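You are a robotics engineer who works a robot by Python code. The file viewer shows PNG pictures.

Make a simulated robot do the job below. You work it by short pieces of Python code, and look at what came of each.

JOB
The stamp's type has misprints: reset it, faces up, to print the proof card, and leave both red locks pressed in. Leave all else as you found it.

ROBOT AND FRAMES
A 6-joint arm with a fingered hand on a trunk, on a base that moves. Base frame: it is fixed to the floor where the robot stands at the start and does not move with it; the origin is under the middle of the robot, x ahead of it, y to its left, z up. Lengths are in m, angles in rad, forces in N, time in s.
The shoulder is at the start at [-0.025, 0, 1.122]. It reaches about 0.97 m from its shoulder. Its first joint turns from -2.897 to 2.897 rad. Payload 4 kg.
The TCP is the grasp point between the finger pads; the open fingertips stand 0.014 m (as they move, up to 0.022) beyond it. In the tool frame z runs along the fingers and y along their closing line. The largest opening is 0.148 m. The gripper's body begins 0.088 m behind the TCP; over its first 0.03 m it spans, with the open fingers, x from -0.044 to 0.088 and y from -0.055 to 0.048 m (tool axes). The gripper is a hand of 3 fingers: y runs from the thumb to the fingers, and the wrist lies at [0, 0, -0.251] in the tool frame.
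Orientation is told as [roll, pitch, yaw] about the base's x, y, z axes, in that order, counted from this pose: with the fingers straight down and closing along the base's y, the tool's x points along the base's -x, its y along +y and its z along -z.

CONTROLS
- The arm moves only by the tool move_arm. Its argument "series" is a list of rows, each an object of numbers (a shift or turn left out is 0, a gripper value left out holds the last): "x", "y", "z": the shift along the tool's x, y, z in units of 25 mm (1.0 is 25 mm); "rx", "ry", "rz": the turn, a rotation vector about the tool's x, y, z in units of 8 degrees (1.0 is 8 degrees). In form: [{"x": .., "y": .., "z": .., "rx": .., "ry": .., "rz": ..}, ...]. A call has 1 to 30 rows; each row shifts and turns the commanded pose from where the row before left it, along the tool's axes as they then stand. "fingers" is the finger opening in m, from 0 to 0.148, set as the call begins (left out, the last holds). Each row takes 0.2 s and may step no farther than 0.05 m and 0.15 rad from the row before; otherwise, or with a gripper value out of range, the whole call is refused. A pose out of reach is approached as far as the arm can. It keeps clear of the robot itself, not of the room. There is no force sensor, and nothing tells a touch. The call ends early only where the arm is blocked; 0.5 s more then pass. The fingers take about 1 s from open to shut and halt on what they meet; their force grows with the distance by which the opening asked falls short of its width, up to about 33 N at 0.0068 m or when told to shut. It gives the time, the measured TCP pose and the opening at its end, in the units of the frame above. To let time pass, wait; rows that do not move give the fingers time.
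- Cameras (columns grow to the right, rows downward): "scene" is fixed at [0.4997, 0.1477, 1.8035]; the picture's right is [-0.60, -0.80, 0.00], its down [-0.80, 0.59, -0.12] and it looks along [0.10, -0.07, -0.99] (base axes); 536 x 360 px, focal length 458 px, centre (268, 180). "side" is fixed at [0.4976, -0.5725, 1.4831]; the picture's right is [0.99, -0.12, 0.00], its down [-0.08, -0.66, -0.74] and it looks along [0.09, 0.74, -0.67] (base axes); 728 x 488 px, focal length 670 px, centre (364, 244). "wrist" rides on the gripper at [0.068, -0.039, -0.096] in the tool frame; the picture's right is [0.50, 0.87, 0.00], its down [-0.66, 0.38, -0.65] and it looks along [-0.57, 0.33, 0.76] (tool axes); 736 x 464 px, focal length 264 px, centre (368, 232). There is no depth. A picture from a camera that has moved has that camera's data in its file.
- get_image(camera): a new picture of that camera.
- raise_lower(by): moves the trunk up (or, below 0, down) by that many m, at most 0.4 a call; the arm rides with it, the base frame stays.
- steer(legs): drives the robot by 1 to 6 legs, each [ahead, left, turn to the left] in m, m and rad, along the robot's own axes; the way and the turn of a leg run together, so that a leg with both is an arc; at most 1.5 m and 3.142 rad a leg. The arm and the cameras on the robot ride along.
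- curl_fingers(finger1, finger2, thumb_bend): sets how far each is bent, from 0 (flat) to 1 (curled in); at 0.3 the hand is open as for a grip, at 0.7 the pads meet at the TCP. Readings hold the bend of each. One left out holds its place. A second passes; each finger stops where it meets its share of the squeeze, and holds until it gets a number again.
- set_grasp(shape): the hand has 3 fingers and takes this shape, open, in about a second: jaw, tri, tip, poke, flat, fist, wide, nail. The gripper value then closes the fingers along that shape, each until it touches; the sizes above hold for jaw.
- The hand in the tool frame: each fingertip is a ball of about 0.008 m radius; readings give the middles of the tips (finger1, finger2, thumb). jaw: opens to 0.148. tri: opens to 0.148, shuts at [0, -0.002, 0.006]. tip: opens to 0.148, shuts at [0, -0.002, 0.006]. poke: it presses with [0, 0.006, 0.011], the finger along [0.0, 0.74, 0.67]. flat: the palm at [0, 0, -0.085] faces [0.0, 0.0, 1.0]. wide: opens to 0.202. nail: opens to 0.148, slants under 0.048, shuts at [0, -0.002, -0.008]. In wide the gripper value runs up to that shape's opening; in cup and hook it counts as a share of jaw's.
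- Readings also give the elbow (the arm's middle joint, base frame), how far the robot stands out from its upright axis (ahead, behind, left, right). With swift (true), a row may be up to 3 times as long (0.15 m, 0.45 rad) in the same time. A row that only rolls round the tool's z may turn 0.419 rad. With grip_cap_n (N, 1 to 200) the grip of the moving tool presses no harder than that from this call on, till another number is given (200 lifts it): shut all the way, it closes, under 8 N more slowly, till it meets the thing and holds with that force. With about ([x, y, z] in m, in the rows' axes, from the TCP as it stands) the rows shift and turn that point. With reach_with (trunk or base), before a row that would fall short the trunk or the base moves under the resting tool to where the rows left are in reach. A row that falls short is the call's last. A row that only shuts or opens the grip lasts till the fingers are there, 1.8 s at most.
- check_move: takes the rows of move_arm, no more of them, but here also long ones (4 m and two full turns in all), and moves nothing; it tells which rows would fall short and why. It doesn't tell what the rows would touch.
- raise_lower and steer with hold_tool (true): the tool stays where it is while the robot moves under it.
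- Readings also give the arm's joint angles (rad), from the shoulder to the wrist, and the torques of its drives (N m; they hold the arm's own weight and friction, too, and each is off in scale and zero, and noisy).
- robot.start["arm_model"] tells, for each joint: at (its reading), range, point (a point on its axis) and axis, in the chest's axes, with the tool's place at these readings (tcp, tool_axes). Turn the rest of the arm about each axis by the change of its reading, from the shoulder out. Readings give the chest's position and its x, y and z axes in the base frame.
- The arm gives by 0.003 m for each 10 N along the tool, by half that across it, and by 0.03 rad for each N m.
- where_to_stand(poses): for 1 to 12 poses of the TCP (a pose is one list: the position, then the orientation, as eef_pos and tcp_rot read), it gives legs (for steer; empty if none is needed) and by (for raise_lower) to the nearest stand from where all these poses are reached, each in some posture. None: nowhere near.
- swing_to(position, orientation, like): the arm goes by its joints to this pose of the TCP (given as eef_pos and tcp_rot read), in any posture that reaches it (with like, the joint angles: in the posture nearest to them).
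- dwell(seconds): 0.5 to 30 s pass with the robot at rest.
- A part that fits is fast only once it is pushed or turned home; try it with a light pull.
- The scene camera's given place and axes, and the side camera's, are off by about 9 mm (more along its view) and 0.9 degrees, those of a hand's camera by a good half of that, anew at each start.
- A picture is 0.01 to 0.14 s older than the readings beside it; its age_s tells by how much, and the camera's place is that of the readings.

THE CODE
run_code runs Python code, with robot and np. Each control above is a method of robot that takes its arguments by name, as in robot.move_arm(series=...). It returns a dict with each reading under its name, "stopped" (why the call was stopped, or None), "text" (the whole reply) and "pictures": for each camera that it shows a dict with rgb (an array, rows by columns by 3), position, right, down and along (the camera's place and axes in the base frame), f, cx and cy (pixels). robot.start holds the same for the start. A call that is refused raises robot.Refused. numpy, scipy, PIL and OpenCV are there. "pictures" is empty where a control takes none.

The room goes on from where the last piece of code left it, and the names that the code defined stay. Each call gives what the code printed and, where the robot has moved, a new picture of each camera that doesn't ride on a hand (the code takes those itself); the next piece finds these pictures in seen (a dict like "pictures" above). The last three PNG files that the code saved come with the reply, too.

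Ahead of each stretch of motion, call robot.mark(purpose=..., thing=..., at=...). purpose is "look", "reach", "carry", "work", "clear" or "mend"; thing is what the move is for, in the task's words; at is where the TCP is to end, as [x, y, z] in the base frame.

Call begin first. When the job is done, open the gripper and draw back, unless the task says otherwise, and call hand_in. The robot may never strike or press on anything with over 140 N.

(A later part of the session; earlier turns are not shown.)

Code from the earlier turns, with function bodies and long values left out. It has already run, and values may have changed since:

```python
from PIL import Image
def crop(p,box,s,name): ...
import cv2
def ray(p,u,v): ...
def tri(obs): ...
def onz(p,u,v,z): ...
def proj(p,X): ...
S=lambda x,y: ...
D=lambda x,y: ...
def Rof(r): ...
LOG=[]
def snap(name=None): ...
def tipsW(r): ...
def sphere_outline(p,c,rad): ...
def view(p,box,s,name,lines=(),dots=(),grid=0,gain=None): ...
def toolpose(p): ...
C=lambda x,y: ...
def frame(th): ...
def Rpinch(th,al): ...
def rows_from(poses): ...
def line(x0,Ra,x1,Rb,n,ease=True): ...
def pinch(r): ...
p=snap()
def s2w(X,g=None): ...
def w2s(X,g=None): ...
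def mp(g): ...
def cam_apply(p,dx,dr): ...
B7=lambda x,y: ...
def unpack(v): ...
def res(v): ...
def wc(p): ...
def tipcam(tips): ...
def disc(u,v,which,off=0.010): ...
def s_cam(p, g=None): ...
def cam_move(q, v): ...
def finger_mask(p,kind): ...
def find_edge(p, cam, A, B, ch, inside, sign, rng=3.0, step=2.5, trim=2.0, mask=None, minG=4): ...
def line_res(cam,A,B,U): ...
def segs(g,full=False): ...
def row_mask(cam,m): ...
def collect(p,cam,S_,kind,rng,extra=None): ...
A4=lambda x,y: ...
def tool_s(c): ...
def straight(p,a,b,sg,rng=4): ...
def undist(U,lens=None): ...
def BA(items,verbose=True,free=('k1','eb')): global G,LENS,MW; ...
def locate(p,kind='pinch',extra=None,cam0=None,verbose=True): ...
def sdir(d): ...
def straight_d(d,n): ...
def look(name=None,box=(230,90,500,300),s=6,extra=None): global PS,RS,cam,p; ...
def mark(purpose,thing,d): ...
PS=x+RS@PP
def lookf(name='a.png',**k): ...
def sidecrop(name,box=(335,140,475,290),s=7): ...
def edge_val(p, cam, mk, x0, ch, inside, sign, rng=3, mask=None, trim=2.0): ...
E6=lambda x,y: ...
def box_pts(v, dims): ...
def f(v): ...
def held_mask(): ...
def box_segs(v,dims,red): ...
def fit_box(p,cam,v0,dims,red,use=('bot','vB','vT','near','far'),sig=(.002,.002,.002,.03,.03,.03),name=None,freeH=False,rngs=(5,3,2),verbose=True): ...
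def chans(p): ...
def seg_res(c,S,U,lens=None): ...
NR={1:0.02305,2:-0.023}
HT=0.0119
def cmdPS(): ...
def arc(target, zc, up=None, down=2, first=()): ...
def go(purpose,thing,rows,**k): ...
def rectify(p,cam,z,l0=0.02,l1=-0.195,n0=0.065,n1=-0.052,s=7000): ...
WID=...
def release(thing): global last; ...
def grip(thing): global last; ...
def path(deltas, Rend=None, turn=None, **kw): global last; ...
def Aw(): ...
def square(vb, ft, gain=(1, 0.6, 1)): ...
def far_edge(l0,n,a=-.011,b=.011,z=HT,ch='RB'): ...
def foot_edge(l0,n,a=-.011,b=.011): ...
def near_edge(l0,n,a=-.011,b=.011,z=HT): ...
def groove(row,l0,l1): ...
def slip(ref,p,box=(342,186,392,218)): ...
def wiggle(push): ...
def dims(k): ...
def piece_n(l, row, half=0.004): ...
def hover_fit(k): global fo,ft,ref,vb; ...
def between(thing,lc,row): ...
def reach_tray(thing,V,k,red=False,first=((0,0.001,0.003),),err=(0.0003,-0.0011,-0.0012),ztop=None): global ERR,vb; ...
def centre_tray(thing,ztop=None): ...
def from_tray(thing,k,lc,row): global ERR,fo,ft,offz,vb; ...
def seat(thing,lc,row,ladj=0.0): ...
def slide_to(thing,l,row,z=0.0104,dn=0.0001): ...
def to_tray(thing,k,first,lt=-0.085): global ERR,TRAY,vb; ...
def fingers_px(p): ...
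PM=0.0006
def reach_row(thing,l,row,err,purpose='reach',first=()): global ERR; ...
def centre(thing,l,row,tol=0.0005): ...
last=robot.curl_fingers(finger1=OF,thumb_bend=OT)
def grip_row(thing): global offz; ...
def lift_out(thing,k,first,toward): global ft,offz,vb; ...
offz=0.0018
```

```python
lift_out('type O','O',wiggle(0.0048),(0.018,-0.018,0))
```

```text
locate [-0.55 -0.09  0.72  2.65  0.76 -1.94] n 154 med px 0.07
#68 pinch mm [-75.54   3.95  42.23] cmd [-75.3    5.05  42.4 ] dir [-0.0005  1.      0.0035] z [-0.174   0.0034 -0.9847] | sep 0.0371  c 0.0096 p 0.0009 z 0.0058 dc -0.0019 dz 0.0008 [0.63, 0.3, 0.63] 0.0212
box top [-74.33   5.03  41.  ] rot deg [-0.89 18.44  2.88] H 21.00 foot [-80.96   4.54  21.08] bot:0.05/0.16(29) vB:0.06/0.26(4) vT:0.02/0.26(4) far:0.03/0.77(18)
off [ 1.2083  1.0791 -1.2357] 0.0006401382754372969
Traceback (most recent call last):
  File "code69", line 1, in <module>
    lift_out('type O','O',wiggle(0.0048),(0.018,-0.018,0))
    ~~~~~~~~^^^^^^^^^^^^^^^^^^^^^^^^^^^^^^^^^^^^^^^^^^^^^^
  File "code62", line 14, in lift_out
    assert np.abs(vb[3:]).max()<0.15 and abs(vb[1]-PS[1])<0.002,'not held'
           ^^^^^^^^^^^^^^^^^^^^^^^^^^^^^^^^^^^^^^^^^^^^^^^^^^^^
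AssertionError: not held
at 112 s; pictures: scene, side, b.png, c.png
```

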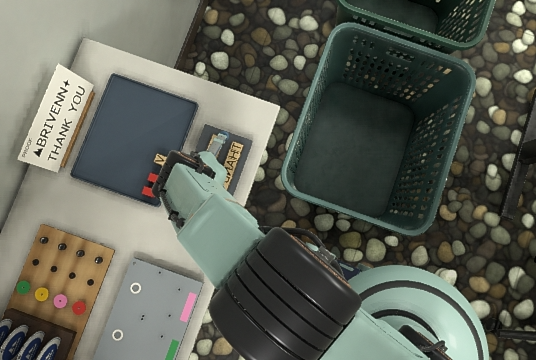

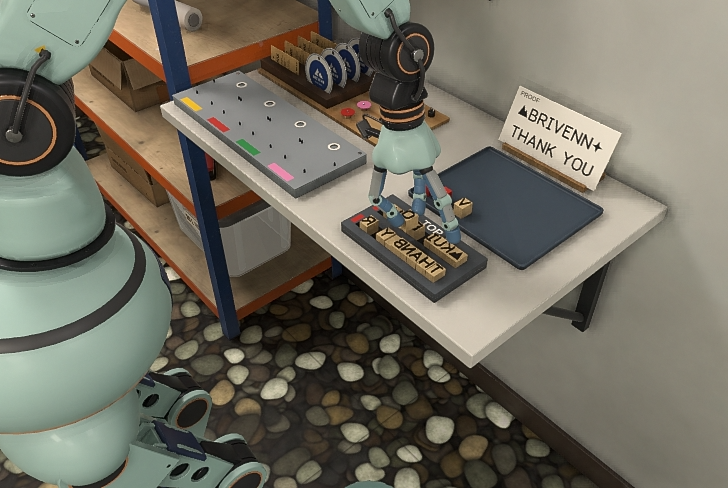

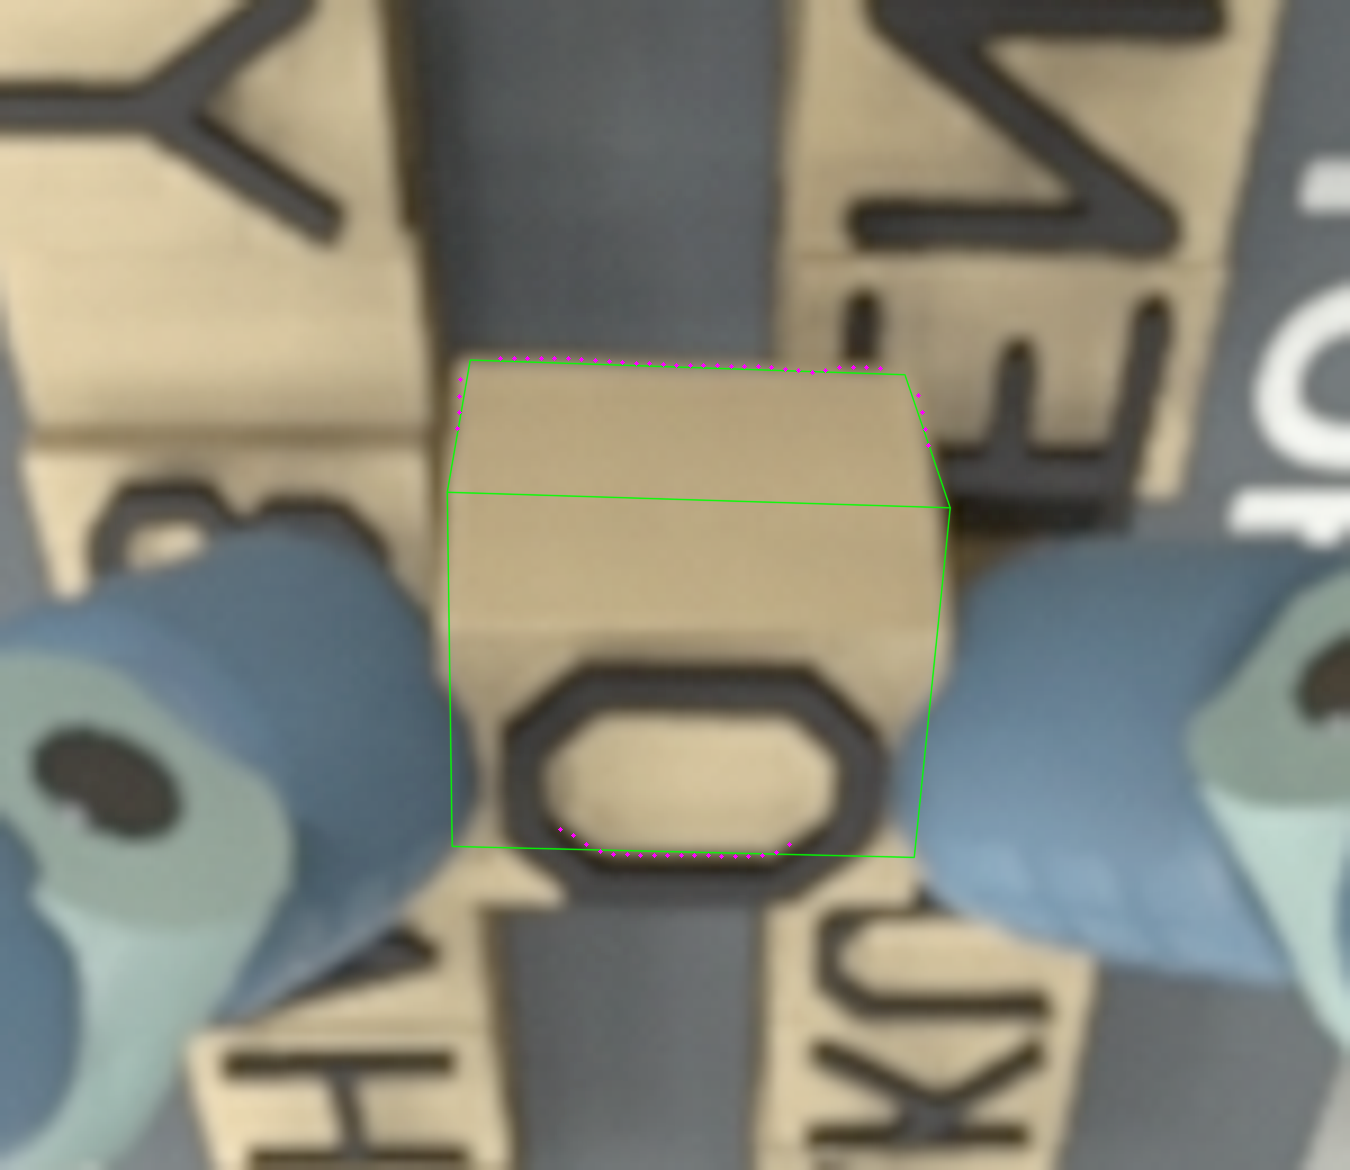

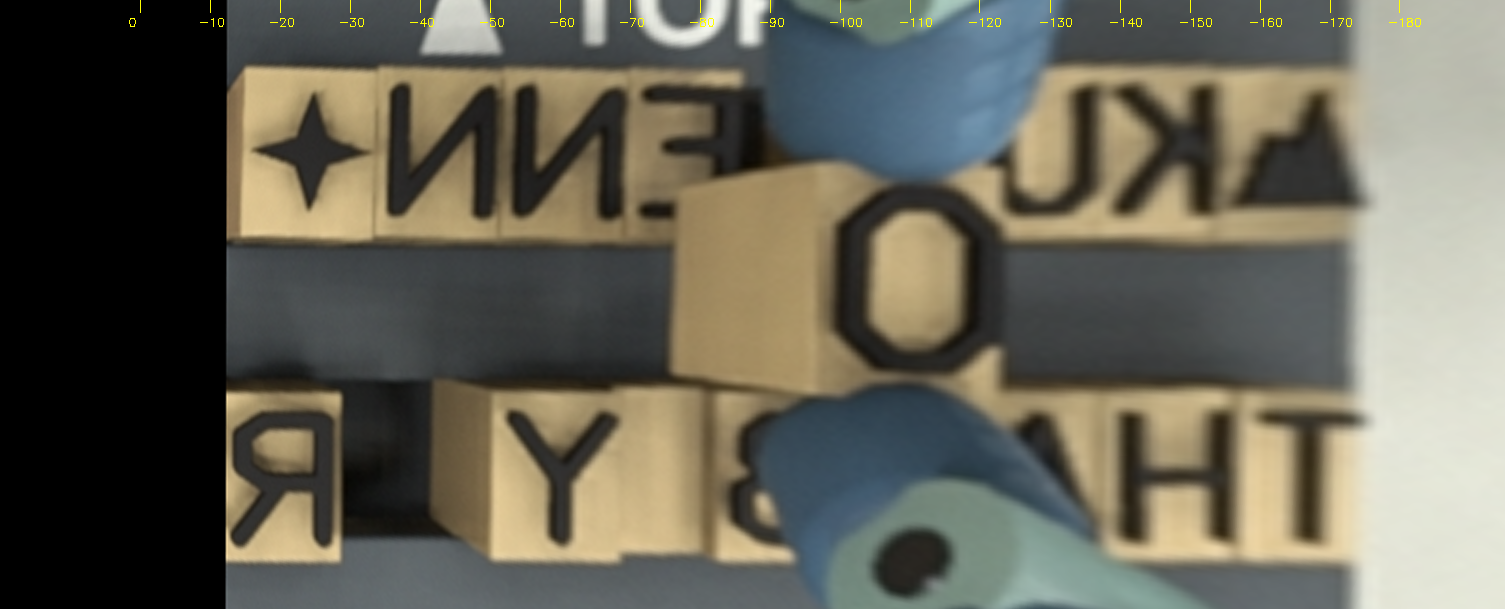

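```python
for dl in (-.0035,-.003):
    vb,ft=fit_box(p,cam,np.r_[PS+[dl,PM+.0004,0.0006],0,0,0],dims('O'),False,sig=(.002,.002,.0005,.05,.05,.05),name='b.png',use=('bot','vB','vT','near'),rngs=(4,3,2));print('off',(vb[:3]-PS)*1000,offz)
print('R far',far_edge(-0.029,NR[2]),'Y near',near_edge(-0.0502,NR[2]),'Y foot',foot_edge(-0.0502,NR[2],a=-.009,b=.009))
print('E far',far_edge(-0.086,NR[1],a=0.0095,b=0.012))
```

```text
box top [-78.16   5.    43.46] rot deg [-1.09  0.81  3.3 ] H 21.00 foot [-78.45   4.59  22.46] bot:0.01/0.16(30) vB:-0.09/0.15(10) vT:-0.15/0.21(10) near:0.02/0.14(3)
off [-2.6242  1.0508  1.2235] 0.0006401382754372969
box top [-78.16   5.    43.46] rot deg [-1.09  0.82  3.31] H 21.00 foot [-78.45   4.59  22.47] bot:0.01/0.16(30) vB:-0.09/0.15(10) vT:-0.15/0.21(10) near:0.02/0.14(3)
off [-2.6171  1.0508  1.2318] 0.0006401382754372969
R far (np.float64(-28.71), 37) Y near (np.float64(-50.32), 32) Y foot (np.float64(-50.34), 23)
E far (np.float64(-85.82), 2)
at 112 s; pictures: b.png
```

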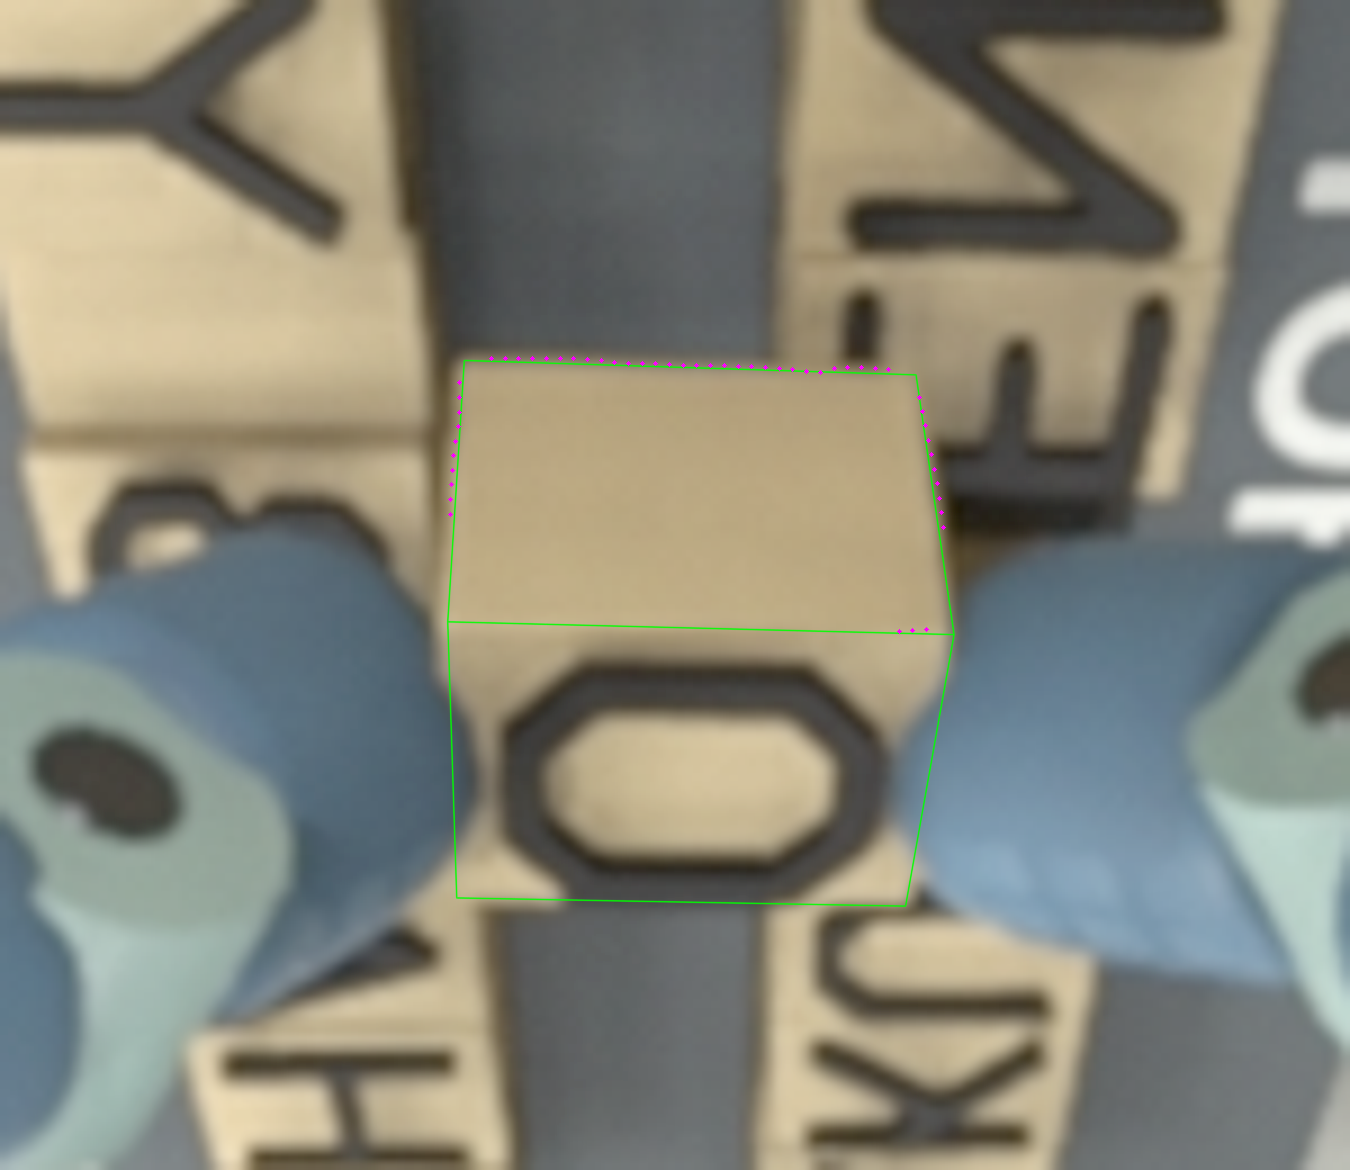

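```python
a=p['rgb'][150:230,330:405].astype(float)
g=a.mean(2);g=np.clip((g-135)/(190-135),0,1)*255
im=cv2.resize(g.astype(np.uint8),None,fx=14,fy=14,interpolation=cv2.INTER_CUBIC)
im=np.dstack([im]*3)
Image.fromarray(im).save('a.png')
# row profiles about the near edge
for u0 in (342,350,358,366,374,382,389):
    pr=p['rgb'][185:195,u0:u0+4].astype(float).mean((1,2));print(u0,pr.round(1))
```

```text
342 [138.9 139.7 140.1 143.2 144.8 134.8 127.7 127.4 124.  120.4]
350 [141.8 141.4 141.2 145.4 147.9 136.  127.2 126.7 119.4  96. ]
358 [139.8 140.5 140.7 144.2 141.8 118.  101.2  85.   52.8  27.2]
366 [138.8 138.7 139.3 141.6 138.2 118.2 108.8  95.9  62.3  29.9]
374 [138.1 137.8 139.  140.5 136.8 123.8 119.4 110.1  71.4  31.5]
382 [134.9 135.8 135.4 136.1 135.4 135.1 133.4 133.4 135.2 130.6]
389 [132.2 132.4 132.4 131.8 134.5 142.6 146.8 145.8 142.5 138.9]
at 112 s; pictures: a.png
```

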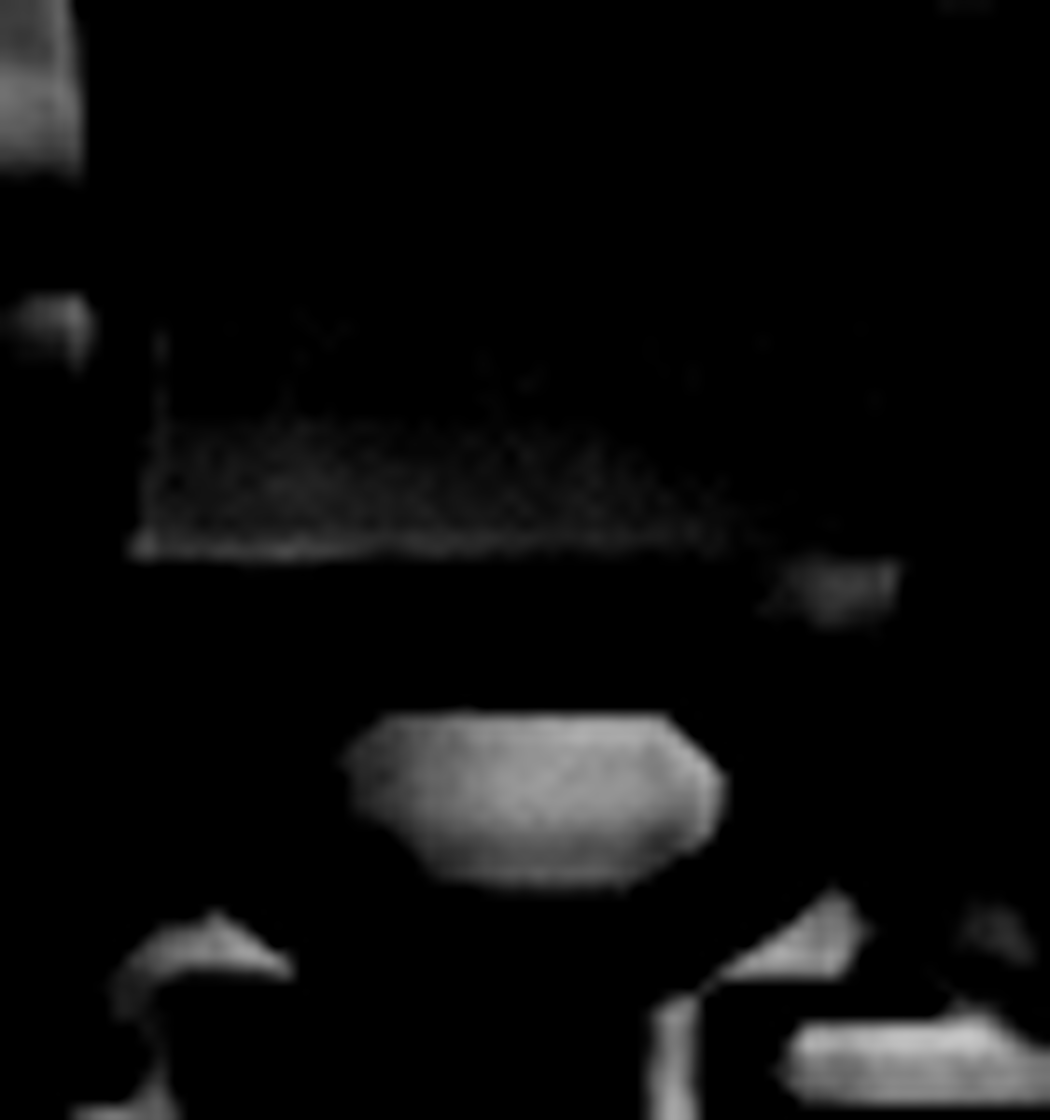

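```python
for u0 in range(342,392,3):
    pr=p['rgb'][156:166,u0:u0+3].astype(float).mean((1,2));print(u0,pr.round(0))
view(p,(330,150,405,230),14,'a.png',gain=0.8)
for a_ in range(354,382,3):
    pr=p['rgb'][188:222,a_:a_+3].astype(float).mean((1,2));g=np.diff(pr)
    def pk(i0,i1,s):
        i=i0+np.argmax(s*g[i0:i1]);d=0.5*(g[i-1]-g[i+1])/(g[i-1]-2*g[i]+g[i+1]);return round(188+i+1+d,2)
    print(a_,pk(3,8,-1),pk(8,14,1),pk(22,30,-1))
```

```text
342 [ 44.  42.  43.  68. 104. 124. 128. 127. 126. 126.]
345 [ 51.  51.  50.  71. 106. 127. 130. 129. 128. 128.]
348 [ 53.  54.  54.  73. 108. 127. 131. 129. 128. 128.]
351 [ 54.  54.  53.  73. 106. 127. 132. 129. 128. 128.]
354 [ 55.  55.  54.  69. 102. 126. 131. 130. 128. 129.]
357 [ 57.  58.  57.  68.  97. 122. 128. 128. 127. 129.]
360 [ 59.  59.  59.  67.  94. 119. 128. 127. 127. 128.]
363 [ 63.  63.  62.  67.  91. 117. 127. 127. 127. 127.]
366 [ 66.  65.  65.  68.  89. 116. 127. 127. 126. 127.]
369 [ 66.  67.  65.  69.  88. 114. 125. 125. 124. 126.]
372 [ 64.  65.  64.  66.  87. 114. 125. 124. 125. 127.]
375 [ 75.  74.  75.  73.  87. 112. 124. 125. 124. 126.]
378 [ 98. 100. 101.  99. 102. 112. 122. 124. 124. 126.]
381 [ 85.  86.  87.  83.  90. 109. 122. 123. 123. 126.]
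384 [ 26.  26.  25.  30.  61. 100. 121. 123. 124. 125.]
387 [ 73.  79.  81.  83.  92. 109. 123. 126. 126. 127.]
390 [105. 107. 107. 109. 110. 111. 114. 116. 118. 119.]
354 193.25 200.65 213.77
357 193.2 199.66 214.7
360 193.29 199.61 214.73
363 193.46 199.71 214.75
366 193.44 199.82 214.76
369 193.49 199.99 214.78
372 193.44 200.08 214.79
375 193.56 200.16 214.3
378 193.66 201.87 212.28
381 195.83 200.44 210.88
at 112 s; pictures: a.png
```

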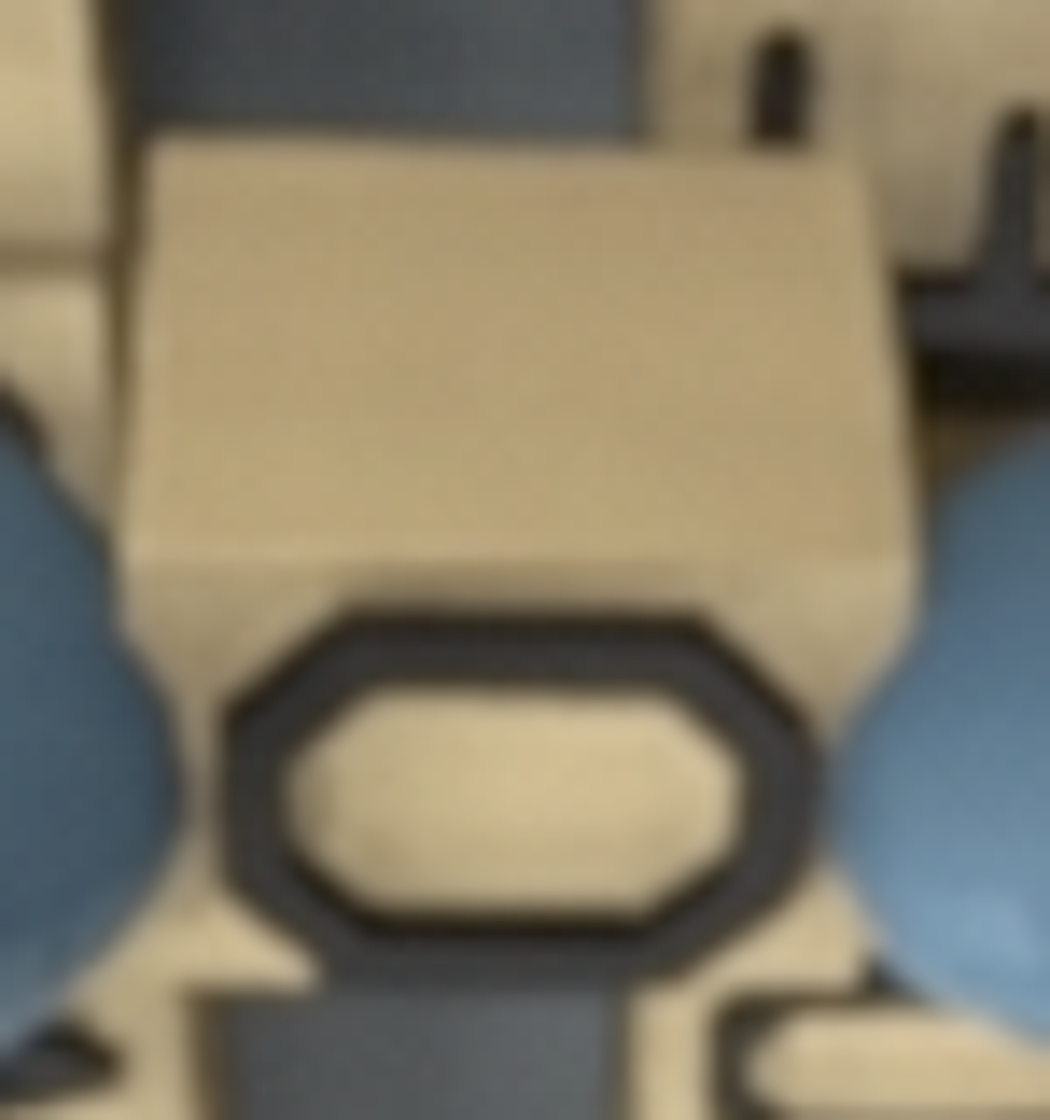

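```python
vb=np.r_[PS+[-.0028,0.0009,0.0009],np.radians([-1.0,0.4,2.2])]
b=box_pts(vb,dims('O'));ft=(b['lB']+b['rT'])/2;offz=0.0009
print(ft*1000)
Rq,fo,Mq=square(vb,ft)
ERR=np.array([0.0000,-0.0008,-0.0003])
lc=-0.0395
go('carry','type O',arc(np.array([lc,NR[2],0.0165])-fo,0.041,down=1),Rend=Rq,turn=(1,3))
hover_fit('O')
Image.fromarray(rectify(p,cam,HT,n0=0.045,n1=-0.042)).save('c.png')
```

```text
[-78.4794   4.4774  22.1355]
locate [ 0.66 -1.88  0.44 -0.65 -1.24 -0.93] n 248 med px 0.10
#69 pinch mm [-35.52 -22.72  36.78] cmd [-36.67 -23.19  36.9 ] dir [0.0336 0.9993 0.0164] z [-0.1628  0.0216 -0.9864] | sep 0.0371  c 0.0096 p 0.0009 z 0.0058 dc -0.0019 dz 0.0008 [0.63, 0.3, 0.63] 0.0212
box top [-38.23 -21.73  37.95] rot deg [ 0.01 -0.72  0.67] H 21.00 foot [-37.97 -21.72  16.95] bot:0.02/0.11(30) vB:-0.11/0.11(11) vT:-0.13/0.08(11) near:0.05/0.22(3)
act-cmd [ 1.1512  0.4721 -0.1108] foot pred [-38.3488 -21.7279  16.6892]
at 114 s; pictures: scene, side, b.png, c.png
```

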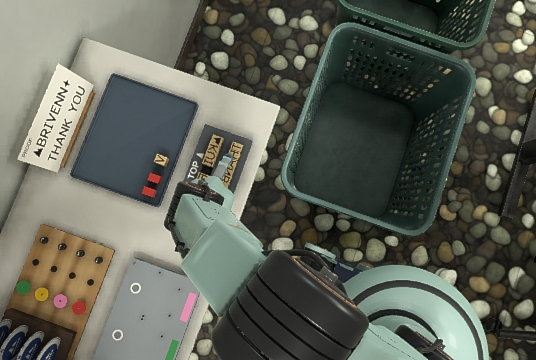

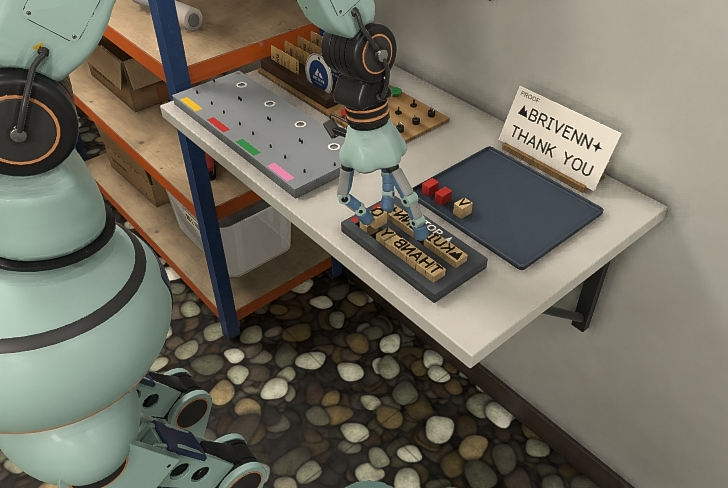

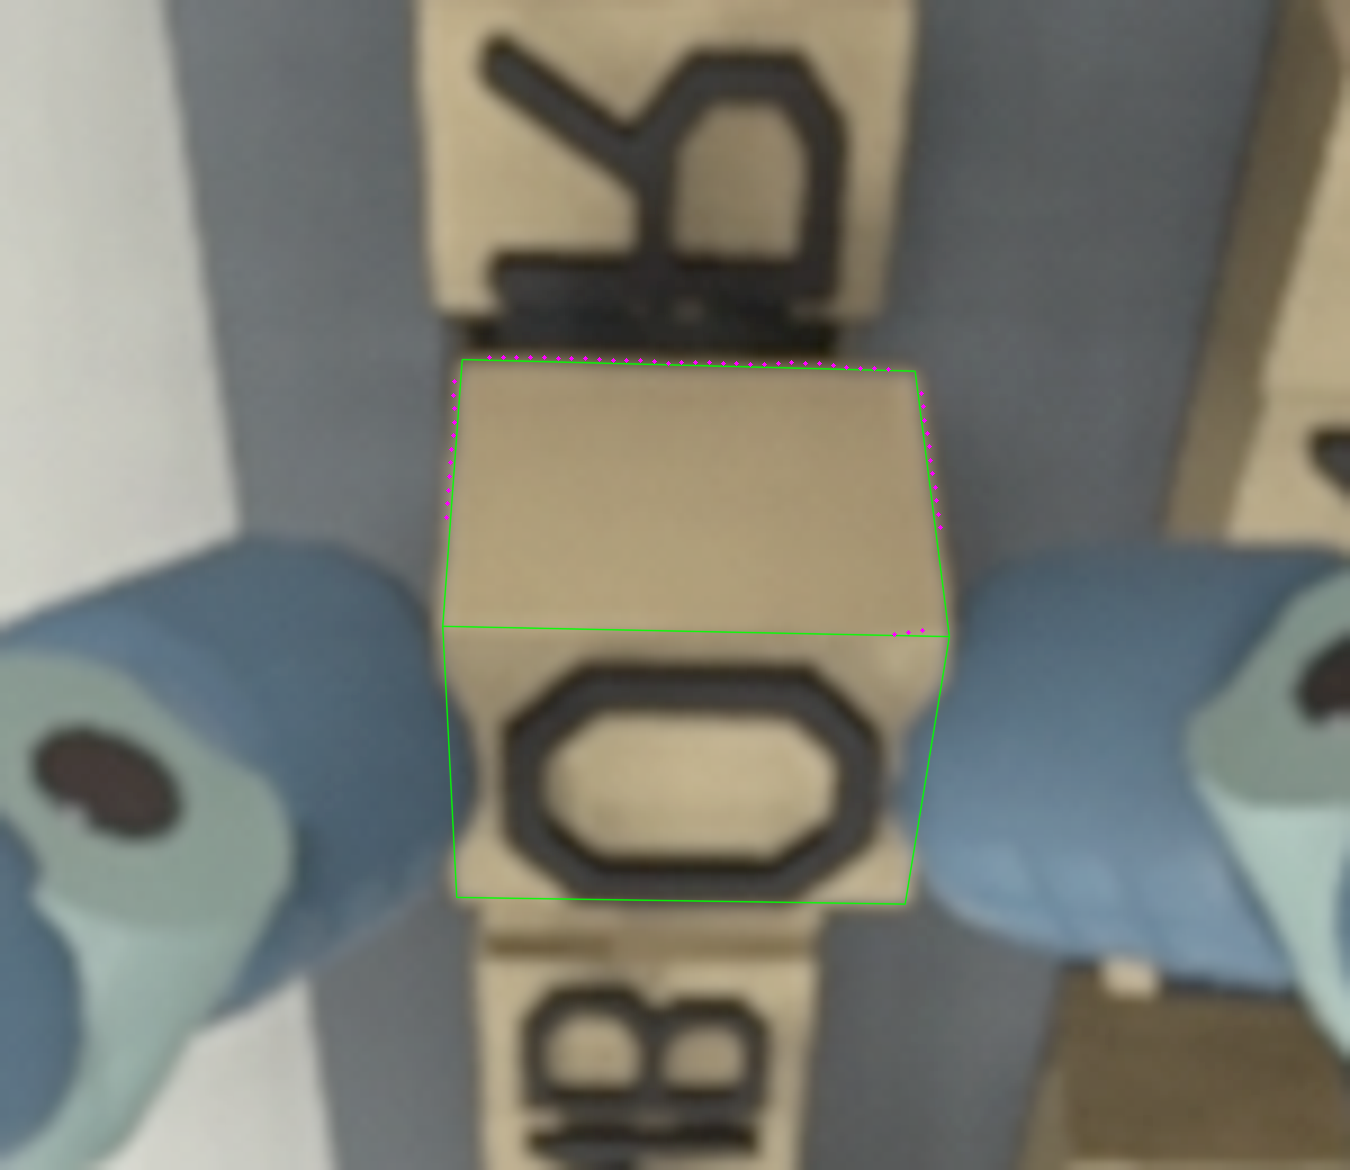

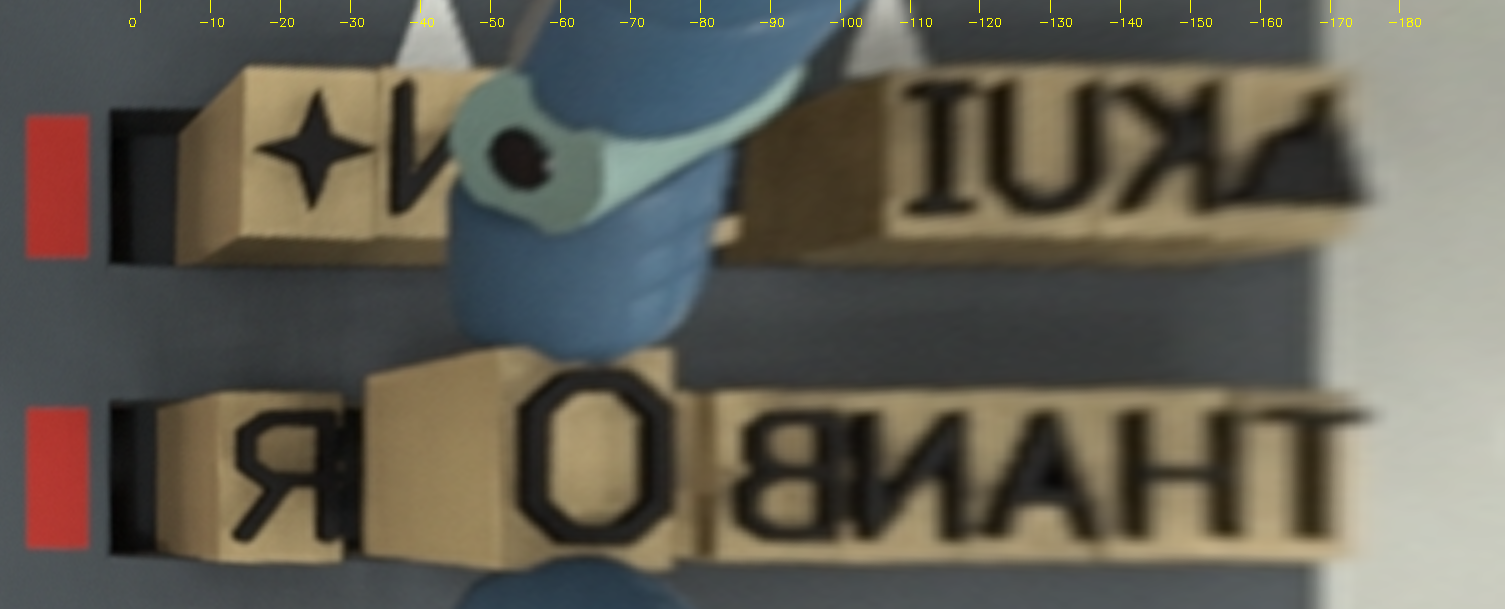

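```python
between('type O',lc,2)
```

```text
d [ -1.3398  -1.3739 -14.6216]
locate [-0.06 -1.08 -0.16  2.75 -0.28  0.02] n 264 med px 0.10
#70 pinch mm [-38.12 -23.95  22.15] cmd [-38.01 -24.57  22.27] dir [0.0334 0.9993 0.0161] z [-0.1624  0.0214 -0.9865] | sep 0.0371  c 0.0096 p 0.0009 z 0.0058 dc -0.0019 dz 0.0008 [0.63, 0.3, 0.63] 0.0212
act-cmd [-0.1107  0.6119 -0.1276] foot pred [-40.762  -22.9603   2.1832]
slip px [0.01 0.01] deg -0.09 cc 0.990
at 115 s; pictures: scene, side, a.png
```

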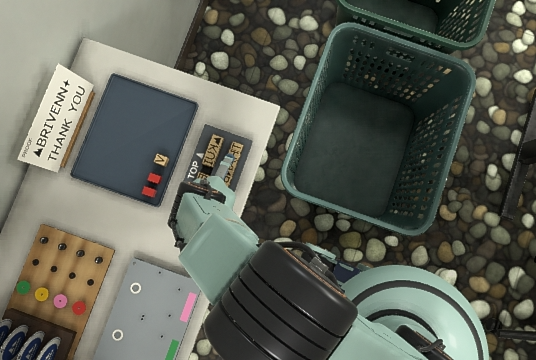

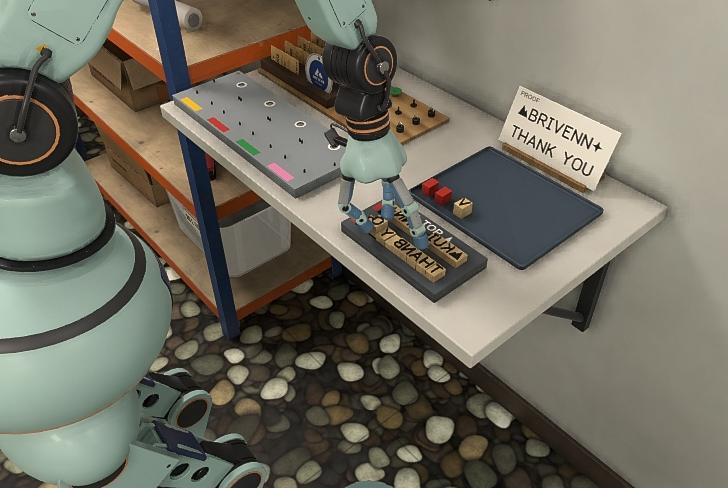

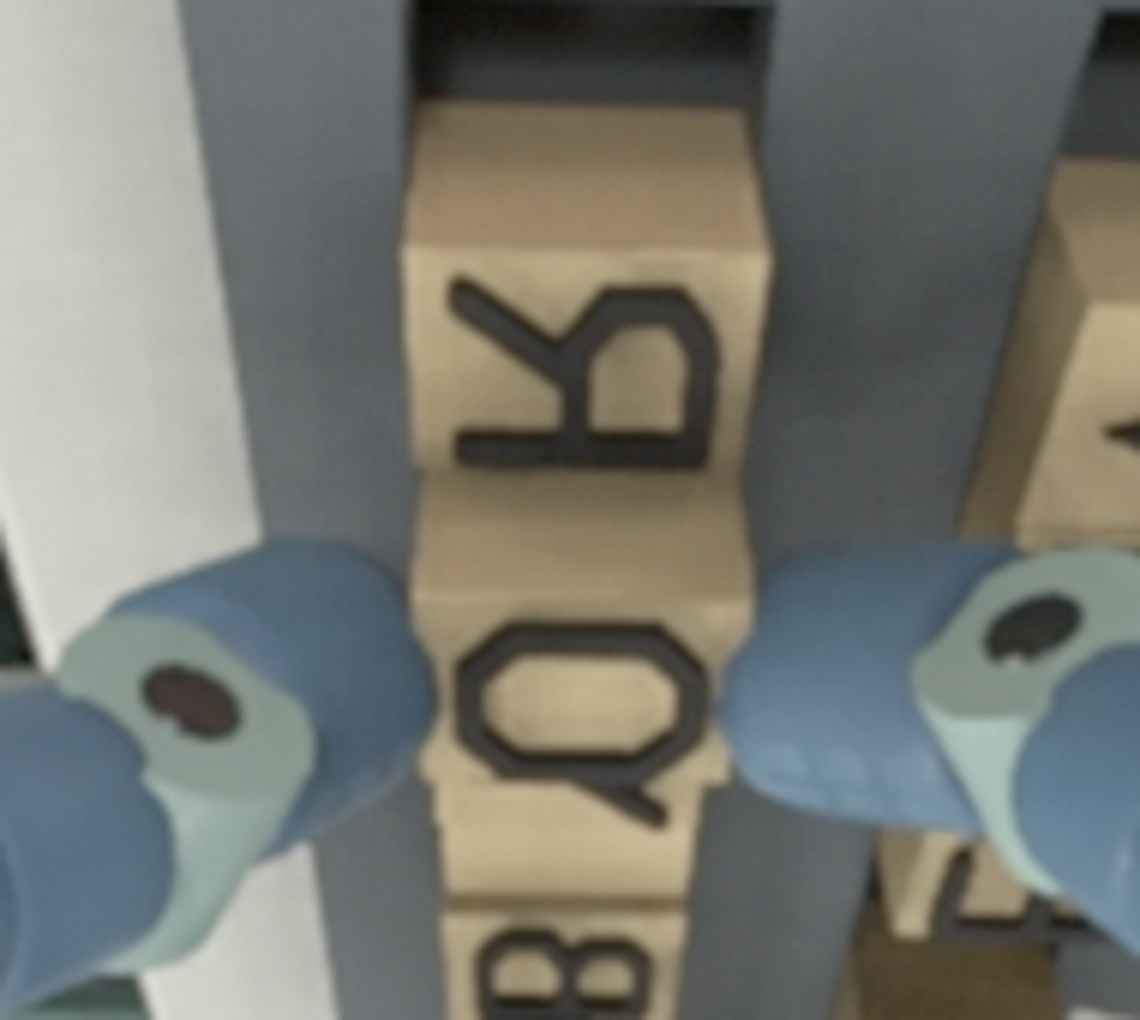

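```python
seat('type O',-0.0400,2)
```

```text
d [  0.381   -0.0397 -11.1832]
locate [-0.47  0.08  0.09  0.58  0.93 -1.97] n 272 med px 0.11
#71 pinch mm [-37.76 -24.76  11.23] cmd [-37.63 -24.61  11.09] dir [0.0335 0.9993 0.0175] z [-0.1627  0.0228 -0.9864] | sep 0.0371  c 0.0096 p 0.0009 z 0.0058 dc -0.0019 dz 0.0008 [0.63, 0.3, 0.63] 0.0212
act-cmd [-0.128  -0.1563  0.1359] foot pred [-40.3982 -23.7681  -8.7365]
slip px [0.27 0.45] deg -0.12 cc 0.891
locate [-0.49  0.04  0.06  0.57  0.88 -1.95] n 275 med px 0.12
#72 pinch mm [-37.83 -25.14  11.19] cmd [-37.63 -24.61  11.09] dir [0.0334 0.9993 0.017 ] z [-0.1627  0.0222 -0.9864] | sep 0.0442  c 0.0125 p 0.0001 z 0.0060 dc 0.0003 dz -0.0003 [0.61, 0.3, 0.6] 0.0298
at 117 s; pictures: scene, side, a.png, c.png
```

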